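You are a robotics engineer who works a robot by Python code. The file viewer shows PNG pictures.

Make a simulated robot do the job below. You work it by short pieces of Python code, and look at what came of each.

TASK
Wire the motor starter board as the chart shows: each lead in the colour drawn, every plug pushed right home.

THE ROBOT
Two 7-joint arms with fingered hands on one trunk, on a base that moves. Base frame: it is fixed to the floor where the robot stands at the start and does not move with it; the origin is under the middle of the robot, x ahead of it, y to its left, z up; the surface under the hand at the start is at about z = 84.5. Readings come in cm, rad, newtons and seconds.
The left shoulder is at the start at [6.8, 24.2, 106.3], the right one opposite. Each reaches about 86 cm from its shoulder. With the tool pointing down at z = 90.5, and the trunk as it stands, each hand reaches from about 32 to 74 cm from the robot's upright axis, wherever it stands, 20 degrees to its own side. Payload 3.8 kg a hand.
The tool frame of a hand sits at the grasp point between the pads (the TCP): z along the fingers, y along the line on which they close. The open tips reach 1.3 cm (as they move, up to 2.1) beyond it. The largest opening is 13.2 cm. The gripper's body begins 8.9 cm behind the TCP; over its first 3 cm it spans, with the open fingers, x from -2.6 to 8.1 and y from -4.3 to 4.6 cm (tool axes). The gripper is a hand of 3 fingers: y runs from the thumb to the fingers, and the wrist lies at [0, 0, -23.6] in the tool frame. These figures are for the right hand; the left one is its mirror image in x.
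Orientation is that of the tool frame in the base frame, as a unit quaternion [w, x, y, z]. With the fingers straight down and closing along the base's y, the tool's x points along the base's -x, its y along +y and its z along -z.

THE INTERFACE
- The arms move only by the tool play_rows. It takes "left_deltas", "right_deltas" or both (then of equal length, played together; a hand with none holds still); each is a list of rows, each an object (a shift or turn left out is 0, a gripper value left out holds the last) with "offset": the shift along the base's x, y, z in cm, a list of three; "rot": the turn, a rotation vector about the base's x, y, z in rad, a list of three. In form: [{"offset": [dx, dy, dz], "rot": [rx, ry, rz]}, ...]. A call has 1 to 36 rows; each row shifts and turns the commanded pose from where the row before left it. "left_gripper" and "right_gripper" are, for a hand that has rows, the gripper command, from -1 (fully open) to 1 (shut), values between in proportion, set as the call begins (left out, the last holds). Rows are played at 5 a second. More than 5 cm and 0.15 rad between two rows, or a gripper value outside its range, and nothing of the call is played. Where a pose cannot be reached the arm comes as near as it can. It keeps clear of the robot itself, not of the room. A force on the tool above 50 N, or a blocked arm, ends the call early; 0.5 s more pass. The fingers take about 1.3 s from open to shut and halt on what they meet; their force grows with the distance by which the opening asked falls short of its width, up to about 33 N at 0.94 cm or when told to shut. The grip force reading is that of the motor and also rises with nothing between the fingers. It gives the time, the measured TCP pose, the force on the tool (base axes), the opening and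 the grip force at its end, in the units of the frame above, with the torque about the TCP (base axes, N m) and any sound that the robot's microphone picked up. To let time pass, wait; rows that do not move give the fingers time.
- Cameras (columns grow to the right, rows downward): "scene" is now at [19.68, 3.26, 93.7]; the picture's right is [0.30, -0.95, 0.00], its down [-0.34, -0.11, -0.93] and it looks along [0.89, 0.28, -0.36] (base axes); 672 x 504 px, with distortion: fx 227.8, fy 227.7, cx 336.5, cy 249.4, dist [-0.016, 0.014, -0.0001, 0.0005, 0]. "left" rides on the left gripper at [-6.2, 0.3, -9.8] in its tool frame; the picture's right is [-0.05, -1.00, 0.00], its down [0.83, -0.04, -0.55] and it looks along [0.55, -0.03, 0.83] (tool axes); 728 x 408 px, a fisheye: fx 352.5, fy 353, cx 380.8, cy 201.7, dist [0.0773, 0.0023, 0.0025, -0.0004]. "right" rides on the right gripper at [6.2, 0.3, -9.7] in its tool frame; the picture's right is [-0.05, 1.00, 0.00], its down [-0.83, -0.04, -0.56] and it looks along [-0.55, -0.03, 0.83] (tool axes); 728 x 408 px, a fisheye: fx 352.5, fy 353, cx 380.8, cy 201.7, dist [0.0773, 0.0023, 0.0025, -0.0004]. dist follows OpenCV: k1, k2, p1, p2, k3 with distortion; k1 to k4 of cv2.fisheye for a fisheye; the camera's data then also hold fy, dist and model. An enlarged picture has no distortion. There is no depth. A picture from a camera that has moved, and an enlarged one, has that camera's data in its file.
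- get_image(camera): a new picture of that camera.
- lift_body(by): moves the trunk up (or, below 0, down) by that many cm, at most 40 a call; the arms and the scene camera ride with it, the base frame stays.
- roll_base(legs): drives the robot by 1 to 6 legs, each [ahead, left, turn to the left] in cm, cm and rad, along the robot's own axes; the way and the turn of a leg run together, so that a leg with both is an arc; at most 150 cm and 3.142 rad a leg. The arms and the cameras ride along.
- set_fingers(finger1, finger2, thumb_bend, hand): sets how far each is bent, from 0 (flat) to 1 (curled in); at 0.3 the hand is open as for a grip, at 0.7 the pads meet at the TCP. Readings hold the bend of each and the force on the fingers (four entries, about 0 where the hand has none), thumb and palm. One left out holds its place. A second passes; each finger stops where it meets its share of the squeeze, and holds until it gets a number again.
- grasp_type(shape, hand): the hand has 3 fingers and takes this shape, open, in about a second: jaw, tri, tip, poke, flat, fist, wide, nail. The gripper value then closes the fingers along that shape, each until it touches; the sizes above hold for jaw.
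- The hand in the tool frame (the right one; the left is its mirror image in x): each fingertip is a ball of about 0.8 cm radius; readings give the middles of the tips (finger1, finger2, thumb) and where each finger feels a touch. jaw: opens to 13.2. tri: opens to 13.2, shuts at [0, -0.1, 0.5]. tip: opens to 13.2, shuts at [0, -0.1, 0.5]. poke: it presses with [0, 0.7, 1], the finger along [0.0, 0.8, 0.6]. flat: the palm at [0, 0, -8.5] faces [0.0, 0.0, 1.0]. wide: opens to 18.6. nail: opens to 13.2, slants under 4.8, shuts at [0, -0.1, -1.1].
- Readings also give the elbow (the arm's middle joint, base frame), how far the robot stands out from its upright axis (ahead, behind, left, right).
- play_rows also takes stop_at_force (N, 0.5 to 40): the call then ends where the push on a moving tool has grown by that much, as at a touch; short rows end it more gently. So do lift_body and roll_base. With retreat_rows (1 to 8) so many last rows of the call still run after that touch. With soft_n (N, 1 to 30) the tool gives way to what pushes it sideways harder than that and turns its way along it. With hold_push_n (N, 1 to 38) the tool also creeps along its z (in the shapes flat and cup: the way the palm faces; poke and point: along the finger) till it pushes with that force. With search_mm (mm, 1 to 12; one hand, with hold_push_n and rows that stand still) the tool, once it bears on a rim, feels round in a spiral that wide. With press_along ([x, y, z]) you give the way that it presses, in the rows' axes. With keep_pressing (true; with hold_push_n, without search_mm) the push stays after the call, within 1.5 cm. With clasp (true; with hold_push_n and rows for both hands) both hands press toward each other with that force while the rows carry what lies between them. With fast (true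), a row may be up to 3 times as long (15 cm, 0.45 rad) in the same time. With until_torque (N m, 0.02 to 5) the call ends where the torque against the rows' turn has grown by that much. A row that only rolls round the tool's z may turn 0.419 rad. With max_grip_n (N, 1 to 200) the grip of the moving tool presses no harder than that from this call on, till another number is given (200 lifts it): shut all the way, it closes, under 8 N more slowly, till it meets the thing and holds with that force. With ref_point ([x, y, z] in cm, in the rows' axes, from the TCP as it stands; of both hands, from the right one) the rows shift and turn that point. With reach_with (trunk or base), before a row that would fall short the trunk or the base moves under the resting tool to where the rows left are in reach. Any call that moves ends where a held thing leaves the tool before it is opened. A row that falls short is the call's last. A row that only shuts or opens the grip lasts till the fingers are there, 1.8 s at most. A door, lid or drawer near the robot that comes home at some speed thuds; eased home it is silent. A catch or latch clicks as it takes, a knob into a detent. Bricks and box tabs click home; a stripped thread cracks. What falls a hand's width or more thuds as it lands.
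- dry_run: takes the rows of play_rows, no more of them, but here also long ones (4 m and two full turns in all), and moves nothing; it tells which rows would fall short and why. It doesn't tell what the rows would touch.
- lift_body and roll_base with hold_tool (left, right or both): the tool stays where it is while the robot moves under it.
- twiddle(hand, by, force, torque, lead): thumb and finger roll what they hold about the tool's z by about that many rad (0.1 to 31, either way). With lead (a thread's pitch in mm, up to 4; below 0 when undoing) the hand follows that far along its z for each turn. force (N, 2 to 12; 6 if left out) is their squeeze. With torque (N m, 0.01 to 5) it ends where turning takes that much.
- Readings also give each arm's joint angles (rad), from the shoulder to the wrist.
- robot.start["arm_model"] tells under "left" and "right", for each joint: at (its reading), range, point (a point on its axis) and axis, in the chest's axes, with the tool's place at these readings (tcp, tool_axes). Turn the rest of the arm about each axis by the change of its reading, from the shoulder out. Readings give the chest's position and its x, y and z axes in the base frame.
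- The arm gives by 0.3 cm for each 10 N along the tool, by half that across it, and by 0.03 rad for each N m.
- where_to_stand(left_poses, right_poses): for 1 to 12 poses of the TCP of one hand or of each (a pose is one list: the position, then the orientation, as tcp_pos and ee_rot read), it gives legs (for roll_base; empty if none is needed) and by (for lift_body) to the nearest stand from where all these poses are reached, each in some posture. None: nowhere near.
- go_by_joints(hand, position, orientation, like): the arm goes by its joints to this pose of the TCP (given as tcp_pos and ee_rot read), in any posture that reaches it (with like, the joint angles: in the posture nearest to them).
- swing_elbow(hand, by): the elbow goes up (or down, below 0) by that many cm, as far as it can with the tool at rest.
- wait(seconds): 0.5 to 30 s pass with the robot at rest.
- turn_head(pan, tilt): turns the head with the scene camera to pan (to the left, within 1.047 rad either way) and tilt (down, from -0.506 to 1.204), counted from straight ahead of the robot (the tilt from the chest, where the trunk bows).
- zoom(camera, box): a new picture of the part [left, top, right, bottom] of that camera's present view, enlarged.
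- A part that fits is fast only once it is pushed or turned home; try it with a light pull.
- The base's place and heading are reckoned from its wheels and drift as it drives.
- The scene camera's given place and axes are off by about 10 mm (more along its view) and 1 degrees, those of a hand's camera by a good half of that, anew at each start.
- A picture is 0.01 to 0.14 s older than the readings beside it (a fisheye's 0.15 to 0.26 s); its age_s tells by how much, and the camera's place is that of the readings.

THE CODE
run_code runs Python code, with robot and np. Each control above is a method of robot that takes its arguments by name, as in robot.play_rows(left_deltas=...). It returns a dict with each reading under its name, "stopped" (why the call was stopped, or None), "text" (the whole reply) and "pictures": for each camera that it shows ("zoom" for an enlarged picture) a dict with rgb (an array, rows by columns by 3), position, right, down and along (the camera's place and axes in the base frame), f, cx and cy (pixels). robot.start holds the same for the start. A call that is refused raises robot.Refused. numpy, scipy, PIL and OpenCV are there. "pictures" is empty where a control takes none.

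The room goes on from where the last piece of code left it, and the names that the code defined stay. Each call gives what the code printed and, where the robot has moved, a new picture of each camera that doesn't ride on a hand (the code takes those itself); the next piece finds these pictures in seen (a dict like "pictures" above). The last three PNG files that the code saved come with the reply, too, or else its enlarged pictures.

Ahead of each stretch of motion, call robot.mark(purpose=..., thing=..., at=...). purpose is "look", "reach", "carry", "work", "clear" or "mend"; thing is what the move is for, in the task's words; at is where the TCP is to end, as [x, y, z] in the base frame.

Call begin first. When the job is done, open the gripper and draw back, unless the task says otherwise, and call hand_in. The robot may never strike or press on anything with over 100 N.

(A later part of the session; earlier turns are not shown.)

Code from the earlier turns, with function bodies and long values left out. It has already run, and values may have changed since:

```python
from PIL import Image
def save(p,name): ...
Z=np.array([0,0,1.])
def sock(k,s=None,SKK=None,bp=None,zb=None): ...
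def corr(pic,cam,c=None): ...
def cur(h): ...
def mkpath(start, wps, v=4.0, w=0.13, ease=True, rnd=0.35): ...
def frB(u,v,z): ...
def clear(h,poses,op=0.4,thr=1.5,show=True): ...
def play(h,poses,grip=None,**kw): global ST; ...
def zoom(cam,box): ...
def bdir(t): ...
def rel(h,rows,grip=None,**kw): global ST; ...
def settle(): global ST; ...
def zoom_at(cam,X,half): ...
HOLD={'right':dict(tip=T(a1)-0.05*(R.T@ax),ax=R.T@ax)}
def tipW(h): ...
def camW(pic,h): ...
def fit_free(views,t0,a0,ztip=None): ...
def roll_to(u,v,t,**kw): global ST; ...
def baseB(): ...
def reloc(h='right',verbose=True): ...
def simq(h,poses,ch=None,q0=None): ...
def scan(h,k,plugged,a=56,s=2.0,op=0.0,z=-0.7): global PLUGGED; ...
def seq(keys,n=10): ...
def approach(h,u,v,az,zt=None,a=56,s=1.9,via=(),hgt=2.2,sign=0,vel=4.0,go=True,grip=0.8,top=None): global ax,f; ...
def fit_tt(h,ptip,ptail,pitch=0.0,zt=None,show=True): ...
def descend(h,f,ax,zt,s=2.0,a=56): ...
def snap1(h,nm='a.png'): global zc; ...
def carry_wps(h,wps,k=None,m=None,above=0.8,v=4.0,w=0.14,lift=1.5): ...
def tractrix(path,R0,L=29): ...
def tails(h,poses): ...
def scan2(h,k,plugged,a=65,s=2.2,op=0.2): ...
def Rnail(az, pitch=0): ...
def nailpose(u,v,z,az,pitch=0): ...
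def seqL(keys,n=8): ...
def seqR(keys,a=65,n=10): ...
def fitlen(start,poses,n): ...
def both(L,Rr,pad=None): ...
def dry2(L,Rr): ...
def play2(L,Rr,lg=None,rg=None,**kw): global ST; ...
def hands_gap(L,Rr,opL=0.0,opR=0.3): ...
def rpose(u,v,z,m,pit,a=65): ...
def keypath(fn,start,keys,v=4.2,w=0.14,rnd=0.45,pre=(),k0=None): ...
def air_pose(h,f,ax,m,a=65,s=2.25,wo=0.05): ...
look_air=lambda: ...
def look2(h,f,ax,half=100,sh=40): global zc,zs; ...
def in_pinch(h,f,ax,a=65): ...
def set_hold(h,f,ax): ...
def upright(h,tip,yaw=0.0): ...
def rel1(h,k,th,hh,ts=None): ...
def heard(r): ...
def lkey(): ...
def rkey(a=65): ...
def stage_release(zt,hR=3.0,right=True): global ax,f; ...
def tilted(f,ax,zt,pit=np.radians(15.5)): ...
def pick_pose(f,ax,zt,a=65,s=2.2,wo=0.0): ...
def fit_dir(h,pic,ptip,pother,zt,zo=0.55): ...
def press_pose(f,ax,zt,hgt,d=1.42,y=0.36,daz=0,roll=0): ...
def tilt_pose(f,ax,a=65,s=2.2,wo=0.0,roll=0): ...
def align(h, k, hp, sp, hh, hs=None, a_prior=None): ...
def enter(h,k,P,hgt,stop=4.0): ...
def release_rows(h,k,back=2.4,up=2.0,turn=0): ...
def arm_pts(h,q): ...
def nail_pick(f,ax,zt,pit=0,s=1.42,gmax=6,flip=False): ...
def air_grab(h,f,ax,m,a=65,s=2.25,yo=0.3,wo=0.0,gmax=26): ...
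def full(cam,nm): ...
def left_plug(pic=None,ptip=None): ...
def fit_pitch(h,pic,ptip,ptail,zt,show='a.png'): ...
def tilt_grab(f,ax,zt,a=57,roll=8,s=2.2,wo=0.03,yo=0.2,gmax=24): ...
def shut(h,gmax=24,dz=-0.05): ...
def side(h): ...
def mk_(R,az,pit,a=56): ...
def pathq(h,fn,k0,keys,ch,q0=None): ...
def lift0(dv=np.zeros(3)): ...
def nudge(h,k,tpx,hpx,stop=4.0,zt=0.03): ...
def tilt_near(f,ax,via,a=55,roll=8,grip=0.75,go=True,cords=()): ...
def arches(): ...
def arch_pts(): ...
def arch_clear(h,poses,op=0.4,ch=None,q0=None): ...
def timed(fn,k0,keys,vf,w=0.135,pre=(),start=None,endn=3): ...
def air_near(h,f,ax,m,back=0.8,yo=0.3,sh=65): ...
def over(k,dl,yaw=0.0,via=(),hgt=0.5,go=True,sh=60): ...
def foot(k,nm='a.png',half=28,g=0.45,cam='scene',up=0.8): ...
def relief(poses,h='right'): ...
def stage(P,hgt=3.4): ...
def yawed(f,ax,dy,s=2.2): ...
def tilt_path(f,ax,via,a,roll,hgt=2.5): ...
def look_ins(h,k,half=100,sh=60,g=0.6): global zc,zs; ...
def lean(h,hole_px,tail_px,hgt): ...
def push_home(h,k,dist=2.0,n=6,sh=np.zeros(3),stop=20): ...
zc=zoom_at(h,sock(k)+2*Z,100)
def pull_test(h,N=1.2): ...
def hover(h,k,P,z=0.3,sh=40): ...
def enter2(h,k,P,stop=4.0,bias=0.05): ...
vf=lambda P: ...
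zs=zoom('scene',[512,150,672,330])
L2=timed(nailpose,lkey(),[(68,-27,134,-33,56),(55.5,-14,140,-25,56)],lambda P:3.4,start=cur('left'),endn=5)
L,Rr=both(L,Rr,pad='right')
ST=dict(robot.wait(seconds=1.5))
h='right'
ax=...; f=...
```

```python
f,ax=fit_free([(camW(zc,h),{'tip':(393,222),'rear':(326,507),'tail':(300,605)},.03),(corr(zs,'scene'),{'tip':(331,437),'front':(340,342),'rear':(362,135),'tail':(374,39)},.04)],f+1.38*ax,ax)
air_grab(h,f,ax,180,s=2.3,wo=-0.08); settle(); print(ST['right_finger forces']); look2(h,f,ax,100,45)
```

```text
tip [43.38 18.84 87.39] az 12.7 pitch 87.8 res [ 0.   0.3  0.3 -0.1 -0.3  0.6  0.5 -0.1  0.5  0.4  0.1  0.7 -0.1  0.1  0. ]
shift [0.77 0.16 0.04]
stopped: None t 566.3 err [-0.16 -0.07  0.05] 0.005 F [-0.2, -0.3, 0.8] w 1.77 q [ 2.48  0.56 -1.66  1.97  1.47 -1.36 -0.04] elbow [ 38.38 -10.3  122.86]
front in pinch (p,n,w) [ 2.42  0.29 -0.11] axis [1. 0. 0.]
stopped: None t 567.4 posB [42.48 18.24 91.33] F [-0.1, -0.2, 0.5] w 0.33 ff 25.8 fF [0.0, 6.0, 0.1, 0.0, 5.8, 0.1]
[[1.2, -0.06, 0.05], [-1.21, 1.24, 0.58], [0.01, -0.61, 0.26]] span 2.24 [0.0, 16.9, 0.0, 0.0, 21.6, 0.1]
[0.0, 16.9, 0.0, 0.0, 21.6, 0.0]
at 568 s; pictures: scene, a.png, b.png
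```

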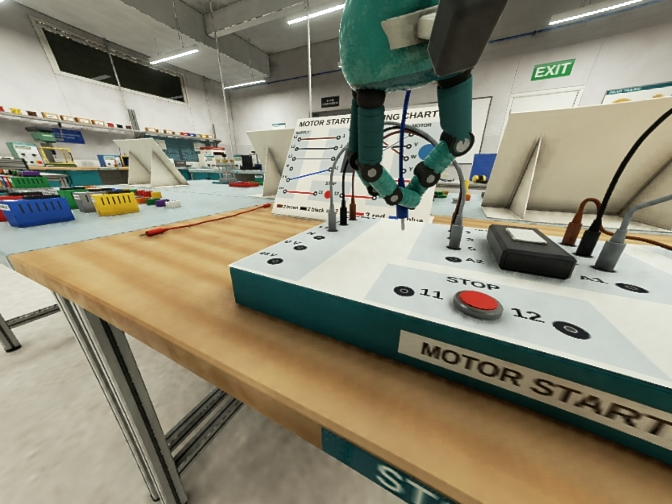

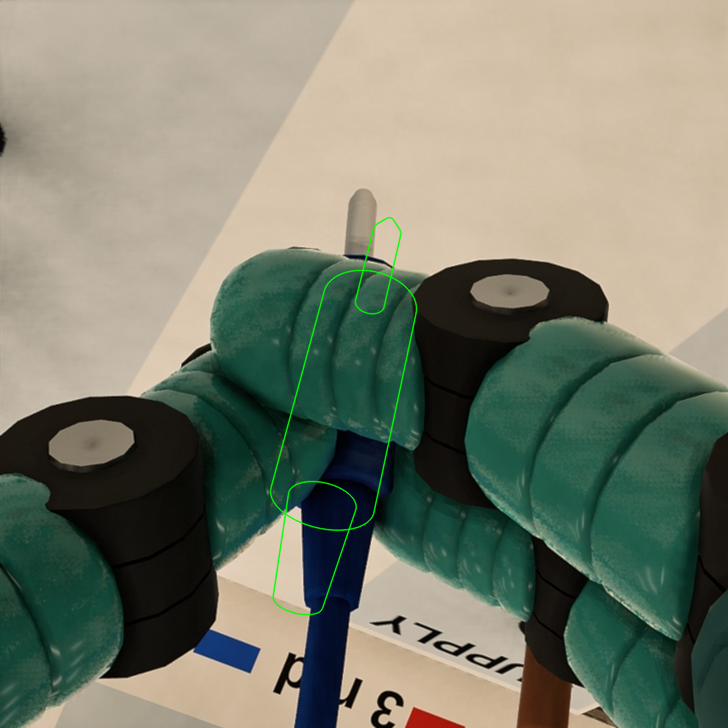

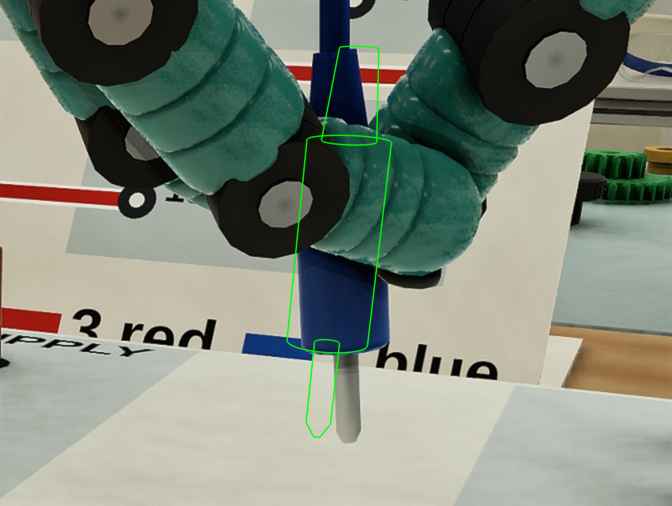

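```python
f,ax=fit_free([(camW(zc,h),{'tip':(364,190),'rear':(341,494),'tail':(331,601)},.03),(corr(zs,'scene'),{'tip':(349,442),'front':(346,345),'tail':(335,52)},.04)],f+1.38*ax,ax)
set_hold(h,f,ax); side(h)
def over(k,dl,yaw=0.0,via=(),hgt=0.5,go=True,sh=45):
    P=upright('right',sock(k)+hgt*Z,yaw); Rr=mkpath(cur('right'),list(via)+[(P[0]+1.0*Z,P[1]),P],v=1.8,w=0.09); Rr+=[Rr[-1]]
    k0=lkey(); L=keypath(nailpose,cur('left'),[k0+dl],k0=k0); L,Rr=both(L,Rr); hands_gap(L,Rr); clear('right',Rr+[(P[0]-2.0*Z,P[1])],-0.3); arch_clear('right',Rr+[(P[0]-2.0*Z,P[1])],-0.3)
    if dry2(L,Rr) and go:
        robot.mark(purpose='carry',thing='plug to socket '+k,at=P[0].tolist()); play2(L,Rr); settle(); look_ins('right',k,100,sh)
over('A2',np.array([1.0,-2.5,-6.3,0,0]),hgt=0.5)
```

```text
tip [43.09 18.33 87.42] az -76.8 pitch 82.1 res [ 0.  -0.5  0.1 -0.4 -0.1  0.2  0.  -0.3  0.4 -0.4  0.8 -0.1 -1. ]
front in pinch (p,n,w) [ 2.38 -0.01  0.18] axis [ 0.99 -0.14  0.01]
tips dist,s [(1.82, 1.93), (1.1, 2.39), (1.14, 2.31)] tool ax [0.44 0.09 0.89]
offset toward pocket 0.04
hands gap (6.7, 'palm', 'wrist', 6)
clear {'board': (0.61, 'f1', 7), 'contactor': (1.13, 'thumb', 7)}
right arch hand (3.2, 'f2', 6, 'arch4') arm (13.5, 7, 'arch4')
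every row is in reach
stopped: None t 570.3
  left err [-0.15 -0.02  0.06] w 0.7 fF [2.3, 2.2, 0.0, 0.0, 4.6, 0.0] q [ 2.58  1.   -1.26  2.1  -1.84  1.64  0.  ]
  right err [ 0.08 -0.01  0.02] w 0.26 fF [0.1, 16.8, 0.0, 0.0, 21.5, 0.0] q [ 2.36  0.82 -1.69  2.16  1.31 -1.22 -0.03]
tip,front,rear,tail px [[369.0, 278.0], [363.0, 368.0], [347.0, 578.0], [339.0, 684.0]] socket px [377. 244.]
tip,front,rear,tail px [[321.0, 335.0], [339.0, 244.0], [379.0, 48.0], [398.0, -41.0]] socket px [311. 370.]
at 571 s; pictures: scene, a.png, b.png
```

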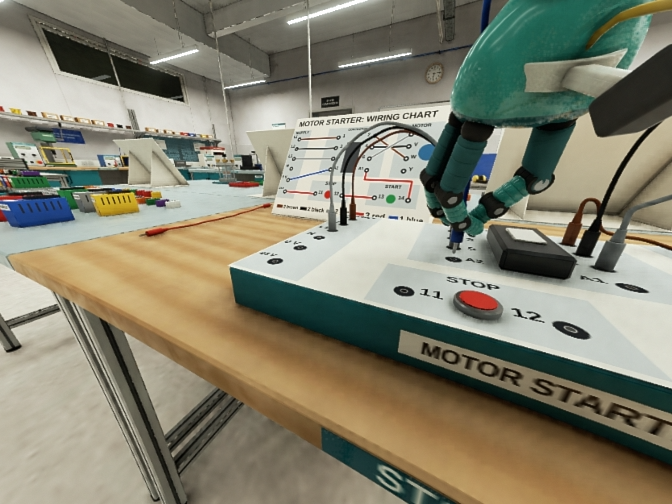

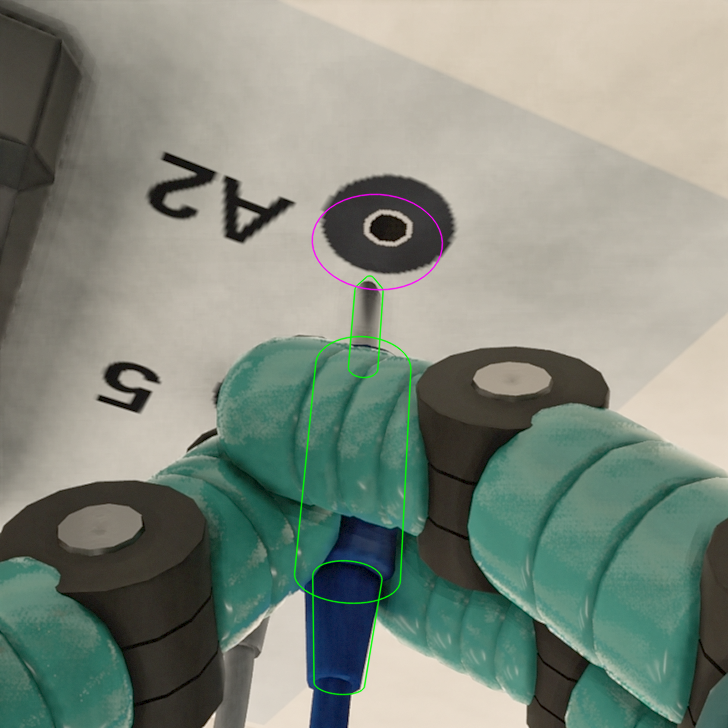

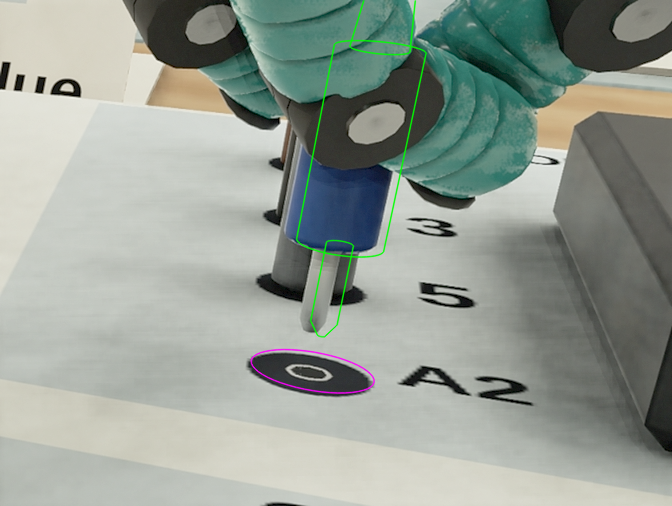

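```python
k='A2'; P,hg=align(h,k,{'tip':(370,281),'rear':(343,580),'tail':(333,686)},{'tip':(311,331),'front':(329,240)},(388,228),(309,372))
robot.mark(purpose='work',thing='blue plug into socket A2',at=(P[0]-1.4*Z).tolist())
def hover2(h,k,P,z=0.28,sh=45):
    d=P[0]+P[1]@HOLD[h]['tip']+z*Z-tipW(h)[0]; rel(h,[d*[.7,.7,.4],d*[.3,.3,.6]]); settle(); look_ins(h,k,100,sh)
hover2(h,k,P)
```

```text
hole-tip [-0.49 -0.04 -0.45] axis [-0.02  0.01 -1.  ] tilt 1.2 res [ 0.5  0.4  0.1 -0.   0.1 -0.3  0.4  0.1  0.5  0.2]
stopped: None t 571.4 posB [44.23 12.35 88.83] F [-1.1, -0.1, 0.4] w 0.22 ff 26.0 fF [0.0, 17.0, 0.0, 0.0, 21.6, 0.1]
tip,front,rear,tail px [[372.0, 271.0], [363.0, 360.0], [344.0, 569.0], [334.0, 674.0]] socket px [363. 258.]
tip,front,rear,tail px [[320.0, 336.0], [339.0, 244.0], [381.0, 48.0], [400.0, -42.0]] socket px [319. 355.]
at 572 s; pictures: scene, a.png, b.png
```

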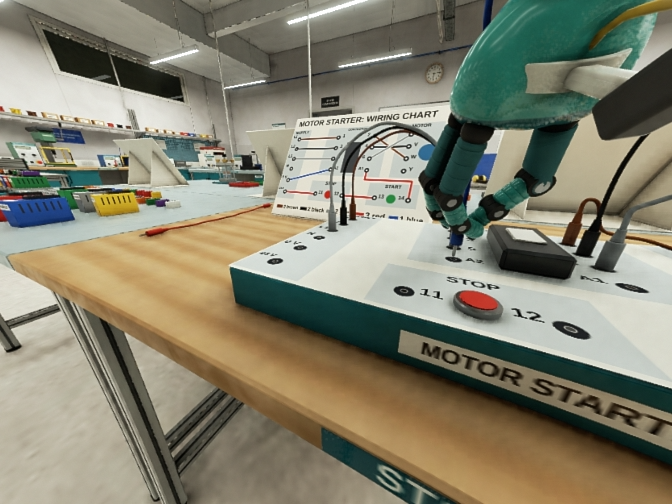

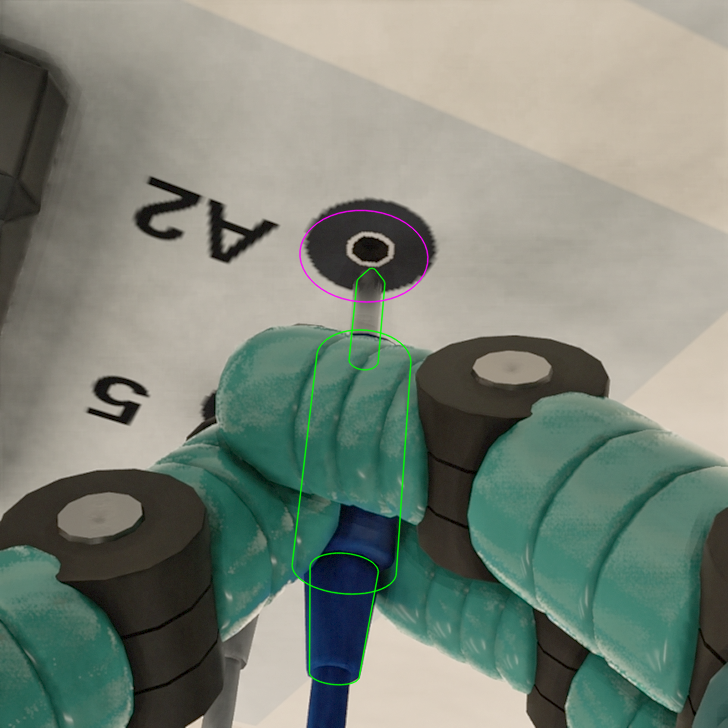

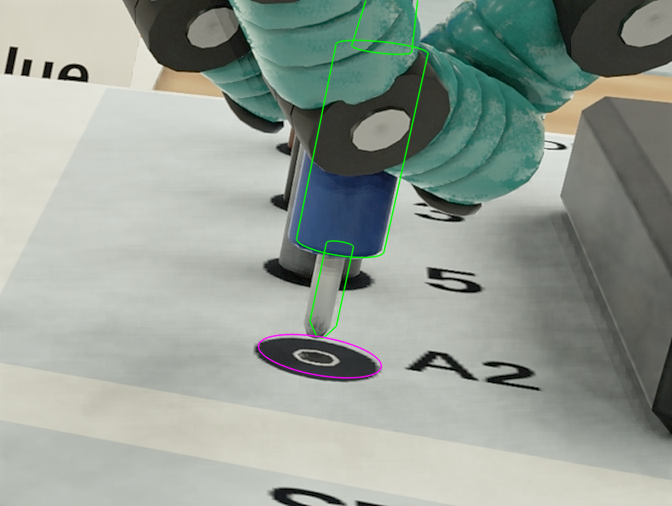

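```python
P,hg=align(h,k,{'tip':(371,270),'rear':(343,570),'tail':(333,675)},{'tip':(316,337),'front':(335,246)},(370,248),(316,358))
def finish(h,k,P,half=24):
    dep=enter2(h,k,P)
    if dep<0.42: look_ins(h,k,100,45); return False
    ok=push_home(h,k,2.0); foot(k,'b.png',half)
    if ok: pull_test(h,1.5)
    foot(k,'a.png',half); return ok
finish(h,k,P)
```

```text
hole-tip [-0.03 -0.05 -0.31] axis [-0.03  0.   -1.  ] tilt 1.9 res [ 0.1 -0.1 -0.  -0.1  0.  -0.2  0.1 -0.2 -0.  -0.3]
stopped: stopped in row 6 (right hand): the held thing left the tool; the commanded pose is now the measured one t 573.5 posB [44.1  12.28 88.07] F [0.1, -0.3, 0.5] w 0.0 ff 26.0 fF [0.0, 0.0, 0.0, 0.0, 0.0, 0.1]
depth 0.43
stopped: None t 575.0 posB [44.01 12.42 86.11] F [-1.2, -0.3, 1.5] w 0.0 ff 32.1 fF [0.1, 0.0, 0.0, 0.1, 0.0, 0.0]
[] down 1.96 [[1.19, -0.14, 0.0], [-1.17, 0.08, 0.11], [-0.03, 0.03, 0.04]] [1.1  2.02 1.59]
at 575 s; pictures: scene, b.png, a.png
```

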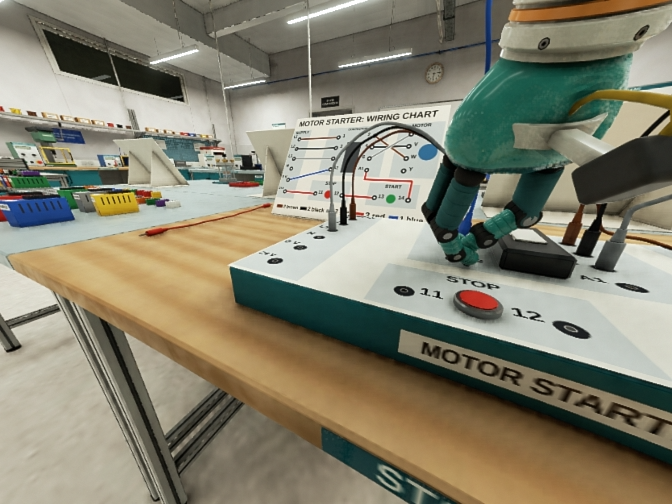

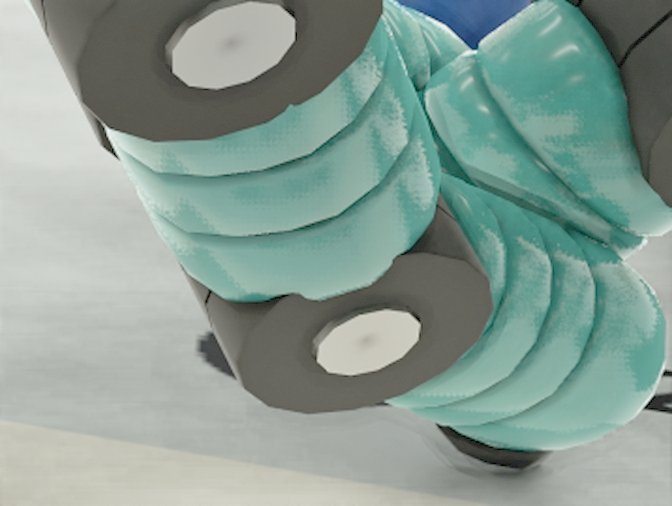

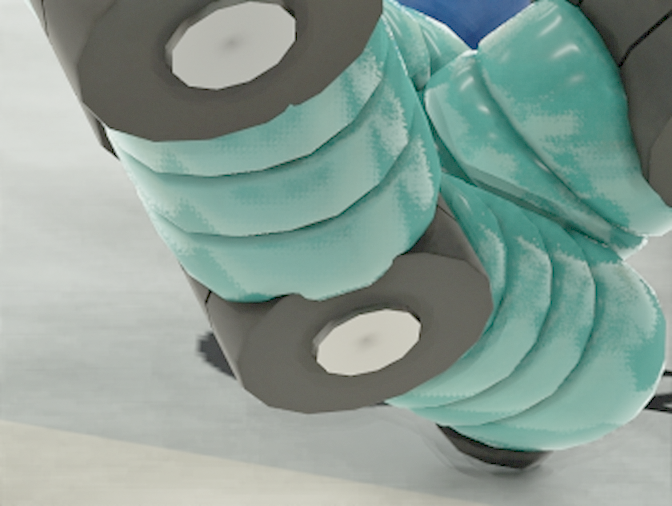

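```python
settle(); zc=zoom(h,[250,80,510,340]); Image.fromarray((255*(zc['rgb']/255.)**0.6).astype(np.uint8)).save('a.png'); zs=zoom_at('scene',sock(k)+4*Z,70); save(zs,'b.png'); zl=zoom('left',[290,230,470,408]); save(zl,'c.png'); print(lkey(),ST['right_mean force'])
```

```text
[ 47.78  15.88 117.81   0.05  55.76] [-0.38, 0.18, 1.63]
at 576 s; pictures: scene, a.png, b.png, c.png
```

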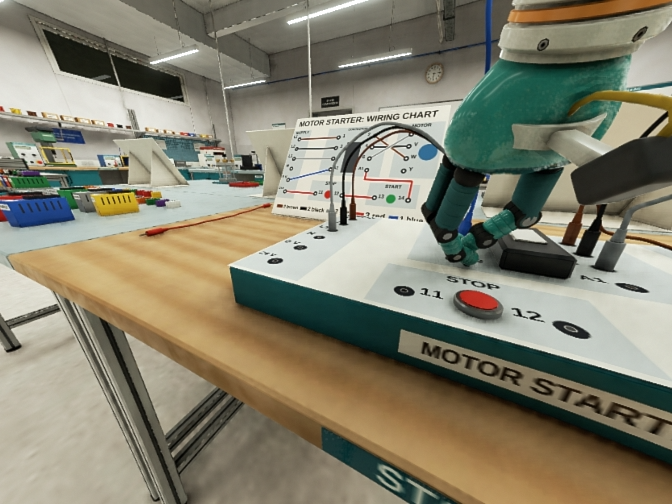

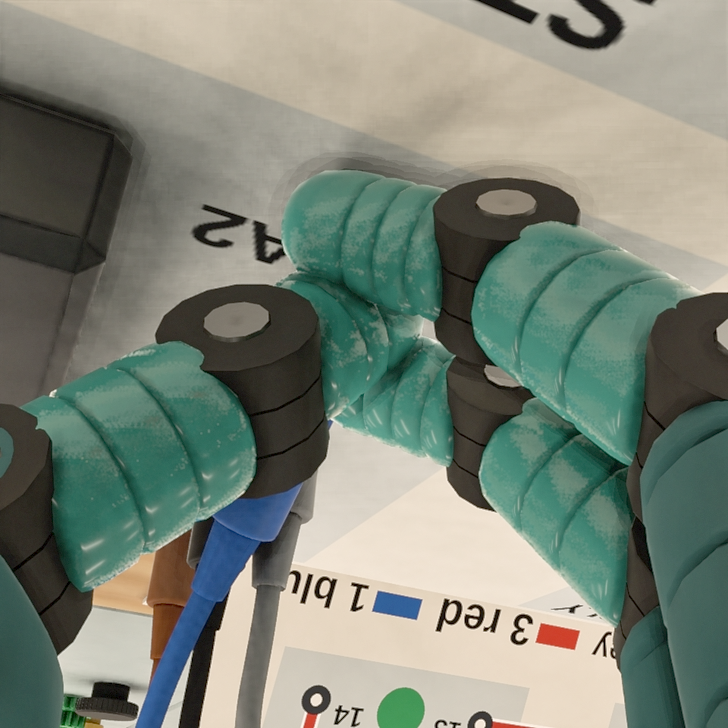

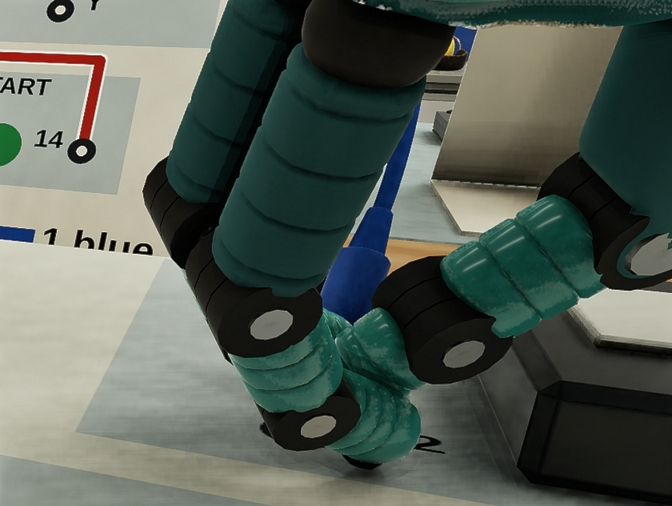

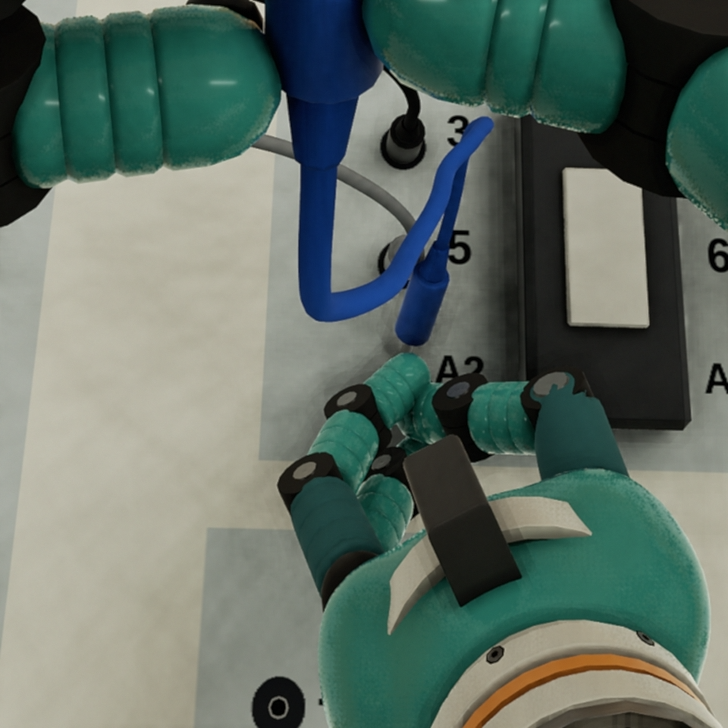

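```python
h='right'; p,R=cur(h); ew=bdir(np.pi); pre=[(p+0.5*ew+0.7*Z,R),(p+1.5*ew+1.8*Z,R)]
Rr=keypath(rpose,cur(h),[(38,15.5,91,180,90)],pre=pre,v=2.5)
L=[cur('left')]+timed(nailpose,lkey(),[(47.2,15.5,121,0,56),(46.6,16,124,0,56)],lambda P:1.1,start=cur('left'),endn=3)
L,Rr=both(L,Rr,pad='right'); hands_gap(L,Rr); clear(h,Rr,0.35)
if dry2(L,Rr):
    robot.mark(purpose='mend',thing='blue plug for A2',at=Rr[-1][0].tolist()); r=play2(L,Rr,rg=0.72); ST=dict(robot.wait(seconds=2)); f=frB(43.1,16.4,88.7); ax=-Z.copy(); look2(h,f,ax,100,45)
```

```text
hands gap (8.7, 'palm', 'wrist', 1)
clear {'board': (0.49, 'f1', 0), 'contactor': (0.88, 'thumb', 0)}
every row is in reach
stopped: None t 577.7
  left err [-0.12 -0.11  0.04] w 0.7 fF [2.6, 2.1, 0.1, 0.0, 5.0, 0.1] q [ 2.66  1.   -1.2   1.97 -1.74  1.69 -0.12]
  right err [-0.05 -0.28 -0.23] w 1.86 fF [0.1, 0.0, 0.1, 0.1, 0.0, 0.0] q [ 2.48  0.61 -1.62  2.17  1.49 -1.4   0.1 ]
at 580 s; pictures: scene, a.png, b.png
```

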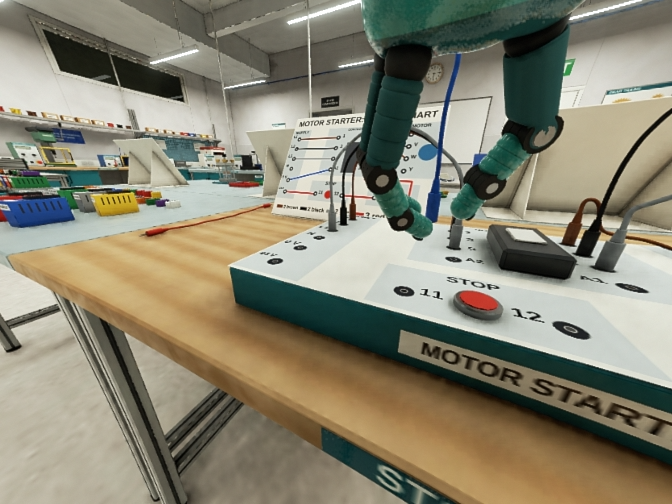

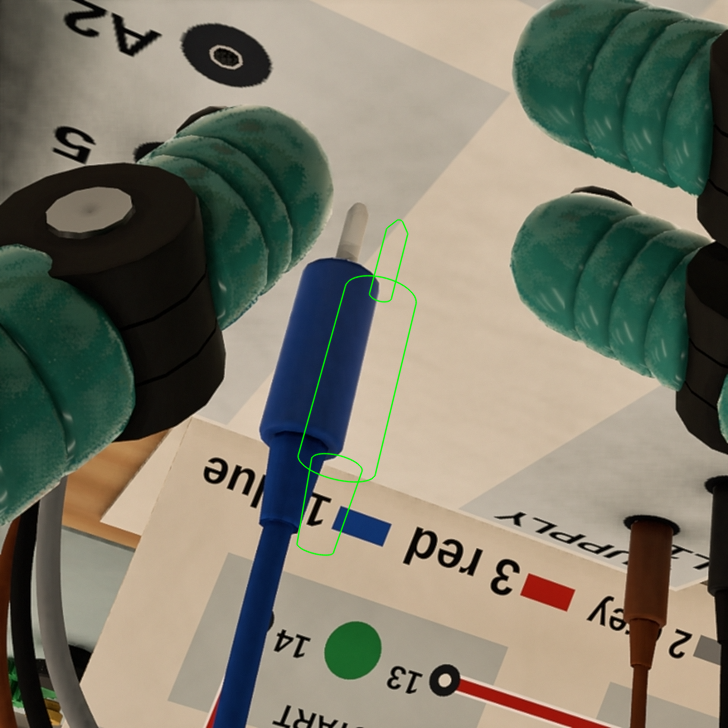

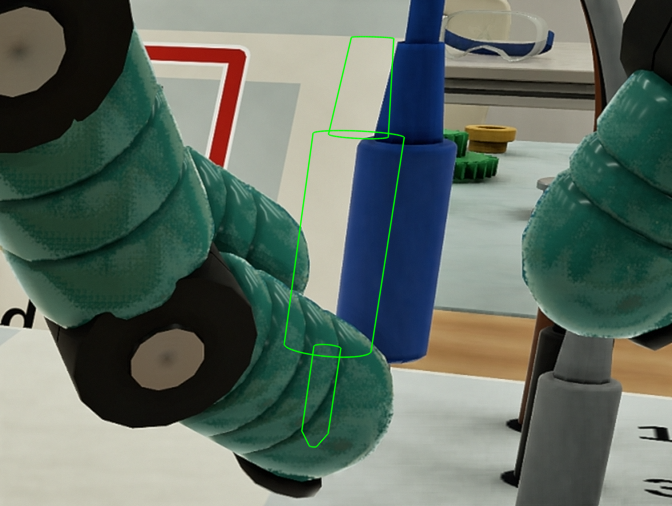

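```python
f,ax=fit_free([(camW(zc,h),{'tip':(359,205),'rear':(302,438),'tail':(279,524)},.03),(corr(zs,'scene'),{'rear':(406,143),'tail':(420,42)},.04)],f+1.38*ax,ax)
robot.mark(purpose='mend',thing='hanging blue plug',at=(f-2.25*ax).tolist())
air_near('right',f,ax,180,sh=45)
```

```text
tip [43.15 15.72 87.29] az -9.6 pitch 85.7 res [-0.   0.2 -0.2 -0.2  1.5  1.1 -0.3  0.8  0.1  0.7  0.8]
clear {}
every row is in reach
stopped: None t 580.9 err [0.26 0.21 0.1 ] 0.005 F [-1.2, -0.2, -0.2] w 1.86 q [ 2.46  0.62 -1.66  2.09  1.42 -1.4   0.02] elbow [ 38.72 -12.32 123.  ]
at 581 s; pictures: scene, a.png, b.png
```

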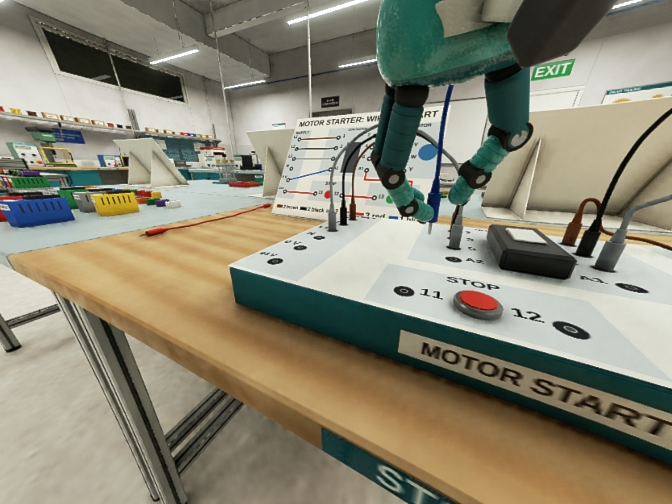

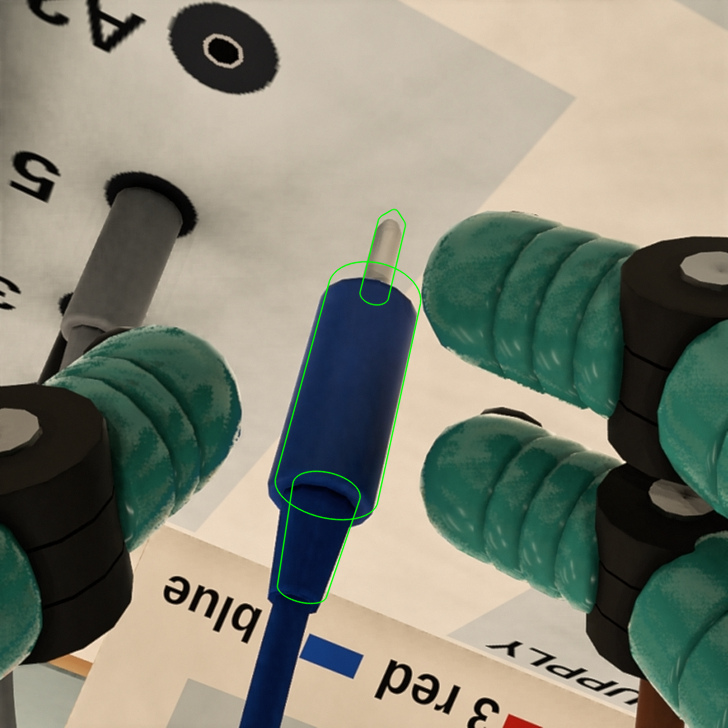

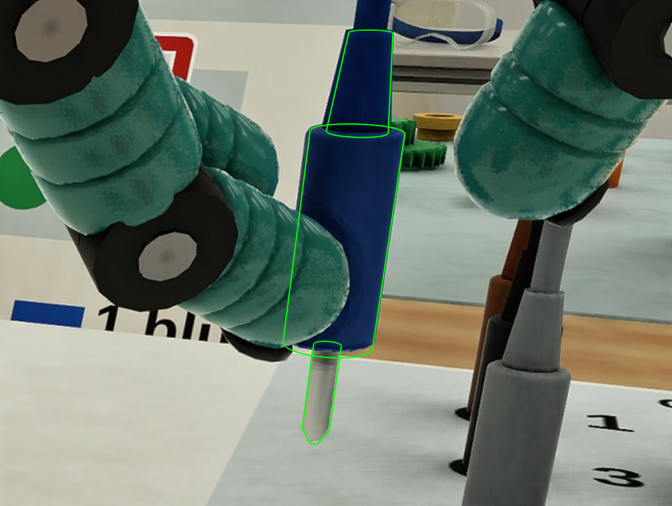

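```python
f,ax=fit_free([(camW(zc,h),{'tip':(392,220),'rear':(320,505),'tail':(294,604)},.03),(corr(zs,'scene'),{'tip':(315,443),'front':(327,345),'rear':(355,131),'tail':(369,31)},.04)],f+1.38*ax,ax)
air_grab(h,f,ax,180,s=2.25,wo=0.22); settle(); print(ST['right_finger forces']); look2(h,f,ax,100,45)
```

```text
tip [43.3  15.74 87.27] az -36.7 pitch 88.0 res [-0.  -0.7 -0.8 -0.6 -0.7 -0.4 -0.3 -0.8 -0.7 -0.4 -0.9 -0.4 -0.5 -0.7  0.2]
shift [ 0.97  0.21 -0.08]
stopped: None t 582.2 err [-0.05 -0.12  0.13] 0.004 F [0.0, 0.0, 0.9] w 1.86 q [ 2.45  0.64 -1.65  2.04  1.46 -1.39 -0.06] elbow [ 38.89 -13.08 122.47]
front in pinch (p,n,w) [2.44 0.36 0.29] axis [ 1. -0.  0.]
stopped: None t 583.3 posB [42.81 15.17 91.25] F [-0.2, 1.3, -0.1] w 0.25 ff 25.8 fF [0.0, 5.9, 0.1, 0.0, 5.9, 0.0]
[[1.24, -0.14, 0.15], [-1.22, 1.08, 0.56], [-0.01, -0.69, 0.24]] span 2.17 [0.1, 17.3, 0.0, 0.0, 22.9, 0.0]
[0.0, 17.2, 0.1, 0.0, 22.8, 0.1]
at 584 s; pictures: scene, a.png, b.png
```

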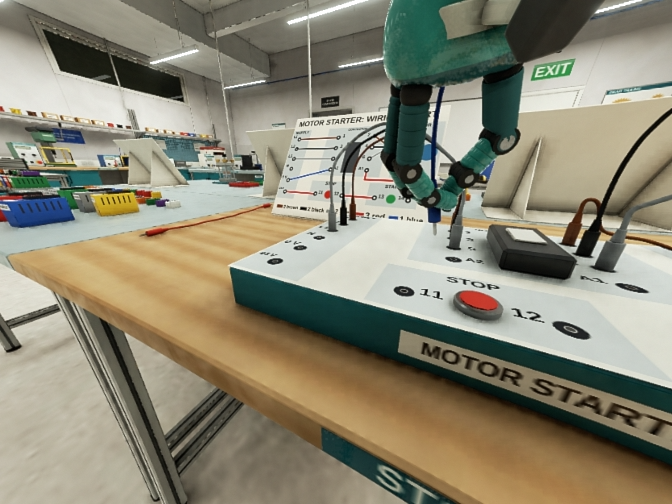

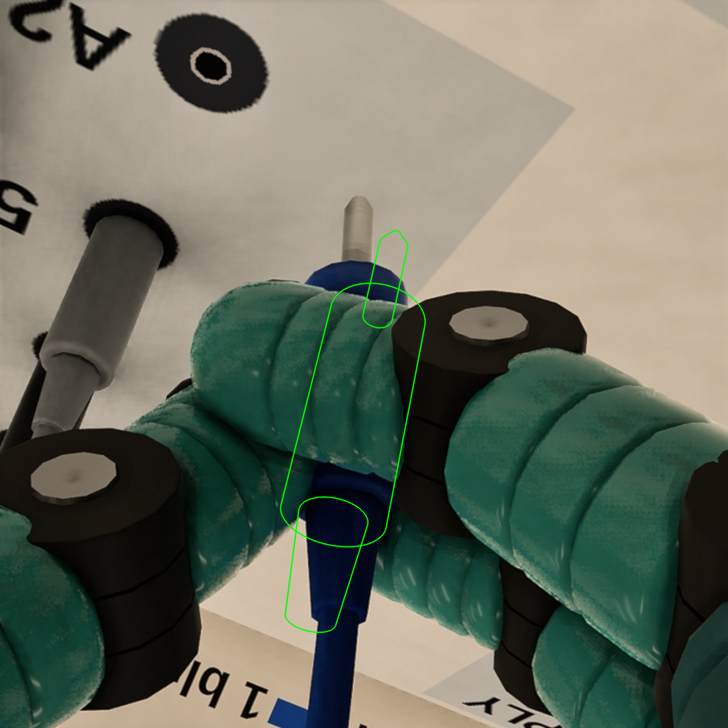

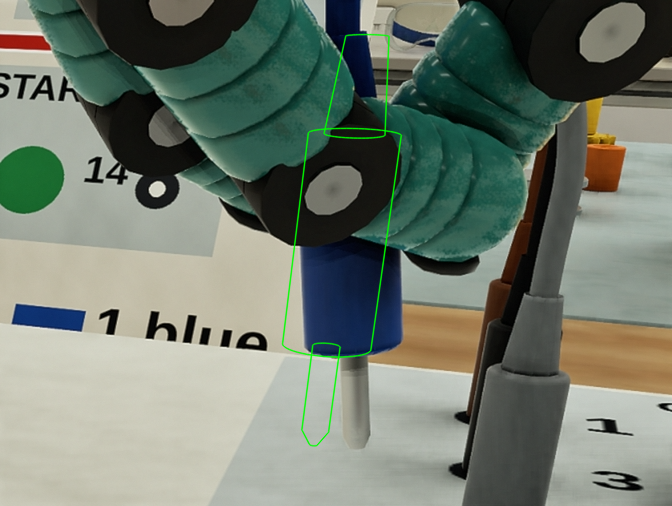

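```python
f,ax=fit_free([(camW(zc,h),{'tip':(359,198),'rear':(345,507),'tail':(340,614)},.03),(corr(zs,'scene'),{'tip':(356,448),'front':(353,346),'tail':(345,42)},.04)],f+1.38*ax,ax)
def side(h):
    T=np.array(ST[h+'_fingertips']); H=HOLD[h]; mid=(T[1]+T[2])/2; d=H['tip']-mid; d-=H['ax']*(d@H['ax']); w=np.cross(T[1]-T[2],H['ax']); w/=np.linalg.norm(w); w*=np.sign(w[0]); print('offset toward pocket',round(d@w,2)); return d@w
set_hold(h,f,ax)
if side(h)>0.12: over('A2',np.array([1.0,-0.5,-6.3,0,0]),hgt=0.5)
```

```text
tip [43.05 15.15 87.31] az -80.6 pitch 80.0 res [ 0.   0.8  1.3  0.4  0.1  0.3  0.6  0.9  1.3  0.9  1.8  0.5 -1.1]
front in pinch (p,n,w) [ 2.41 -0.03  0.52] axis [ 0.99 -0.15  0.  ]
tips dist,s [(1.62, 1.84), (1.09, 2.47), (1.26, 2.35)] tool ax [0.44 0.07 0.89]
offset toward pocket 0.46
hands gap (6.3, 'palm', 'wrist', 4)
clear {'board': (0.64, 'f1', 5), 'contactor': (1.07, 'thumb', 5)}
right arch hand (2.8, 'f2', 3, 'arch4') arm (13.3, 5, 'arch4')
every row is in reach
stopped: None t 585.7
  left err [ 0.   -0.12 -0.06] w 0.71 fF [2.6, 2.4, 0.1, 0.0, 5.1, 0.0] q [ 2.58  0.99 -1.26  2.1  -1.84  1.64  0.02]
  right err [-0.1  -0.01  0.03] w 0.09 fF [0.0, 9.8, 0.1, 0.0, 10.6, 0.0] q [ 2.35  0.83 -1.68  2.16  1.3  -1.22 -0.03]
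tip,front,rear,tail px [[364.0, 278.0], [360.0, 368.0], [350.0, 580.0], [344.0, 688.0]] socket px [362. 250.]
tip,front,rear,tail px [[326.0, 334.0], [344.0, 242.0], [383.0, 45.0], [401.0, -45.0]] socket px [319. 367.]
at 586 s; pictures: scene, a.png, b.png
```

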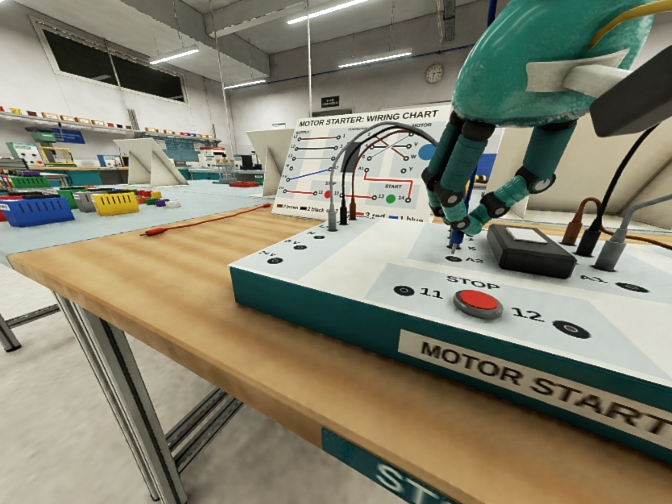

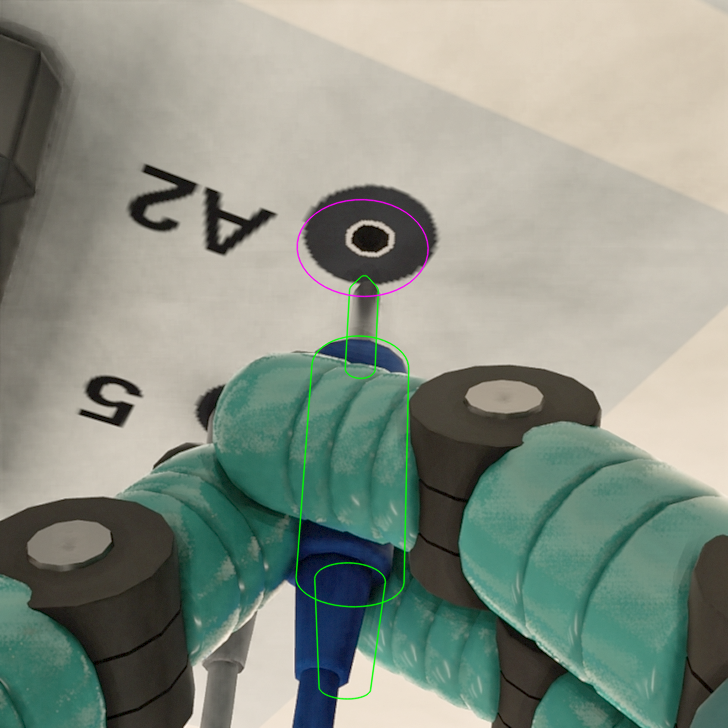

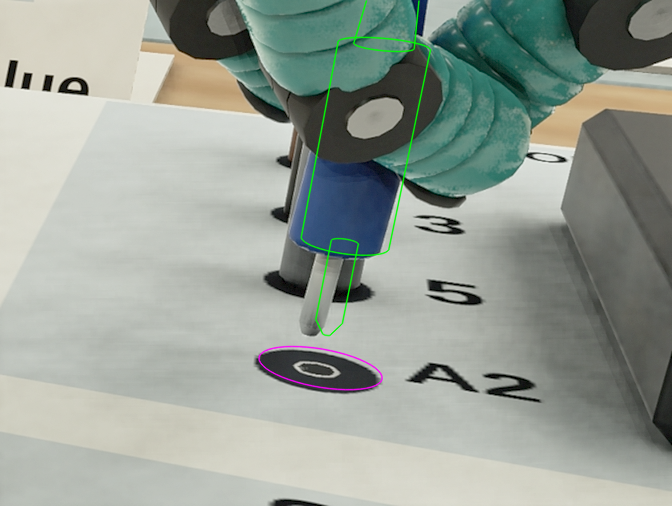

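```python
k='A2'; P,hg=align(h,k,{'tip':(367,279),'rear':(335,570),'tail':(322,672)},{'tip':(309,335),'front':(333,246)},(370,238),(317,370)); side(h); print(ST['right_fingertips'])
robot.mark(purpose='work',thing='blue plug into socket A2',at=(P[0]-1.4*Z).tolist())
hover(h,k,P,z=0.3,sh=45)
```

```text
hole-tip [-0.29 -0.15 -0.39] axis [ 0.01  0.05 -1.  ] tilt 3.1 res [ 0.8  0.8  0.1 -0.1  0.2  0.2  0.8  0.7  0.5  0.3]
offset toward pocket 0.34
[[1.22, 0.05, 0.19], [-1.22, 1.08, 0.56], [0.02, -0.87, 0.24]]
stopped: None t 587.0 err [-0.03  0.11 -0.04] 0.008 F [0.0, -0.2, -0.4] w 0.09 q [ 2.36  0.8  -1.68  2.14  1.34 -1.25 -0.06] elbow [ 39.39 -18.51 120.72]
tip,front,rear,tail px [[350.0, 278.0], [340.0, 363.0], [316.0, 566.0], [304.0, 669.0]] socket px [333. 270.]
tip,front,rear,tail px [[326.0, 335.0], [345.0, 244.0], [387.0, 48.0], [406.0, -42.0]] socket px [334. 349.]
at 588 s; pictures: scene, a.png, b.png
```

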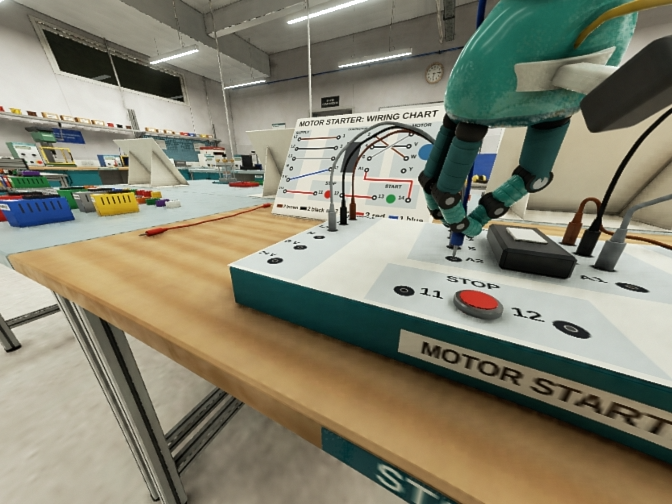

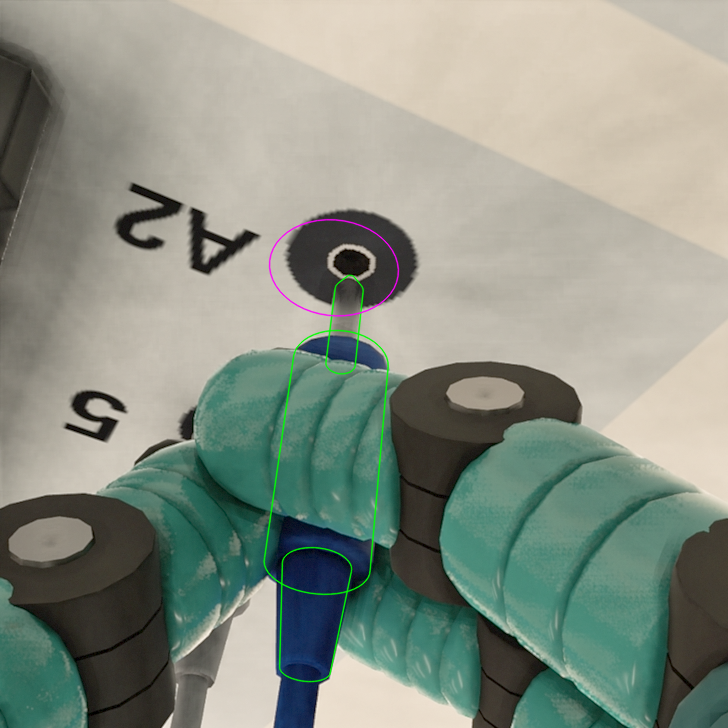

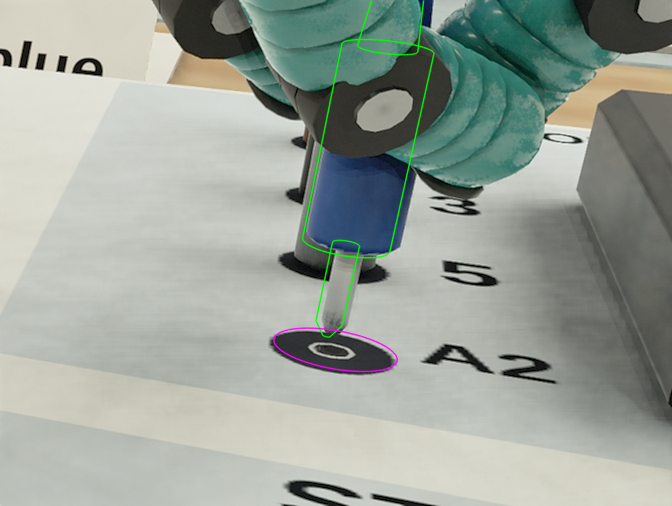

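```python
P,hg=align(h,k,{'tip':(349,277),'rear':(316,566),'tail':(303,669)},{'tip':(333,334),'front':(353,244)},(351,262),(332,350))
dep=enter2(h,k,P,bias=0.03); settle(); look_ins(h,k,100,45); print(ST['right_fingertips'],ST['right_finger forces'])
```

```text
hole-tip [-0.03 -0.02 -0.23] axis [-0.01  0.01 -1.  ] tilt 0.5 res [ 0.2  0.2 -0.1 -0.   0.1 -0.1  0.3  0.2  0.  -0.1]
stopped: stopped in row 7 (right hand): the force on the tool changed by as much as was asked; the commanded pose now lies on the row's line, as far along as the tool got t 589.4 posB [44.6  12.55 87.91] F [-0.8, -0.5, 0.1] w 0.09 ff 19.6 fF [0.0, 13.2, 0.0, 0.1, 16.8, 0.0]
depth 0.71
tip,front,rear,tail px [[368.0, 284.0], [358.0, 370.0], [334.0, 572.0], [322.0, 675.0]] socket px [351. 330.]
tip,front,rear,tail px [[326.0, 334.0], [344.0, 245.0], [384.0, 54.0], [402.0, -33.0]] socket px [342. 289.]
[[1.25, -0.16, 0.07], [-1.17, 0.98, 0.56], [0.07, -0.88, 0.31]] [0.0, 9.4, 0.1, 0.0, 10.7, 0.0]
at 590 s; pictures: scene, a.png, b.png
```

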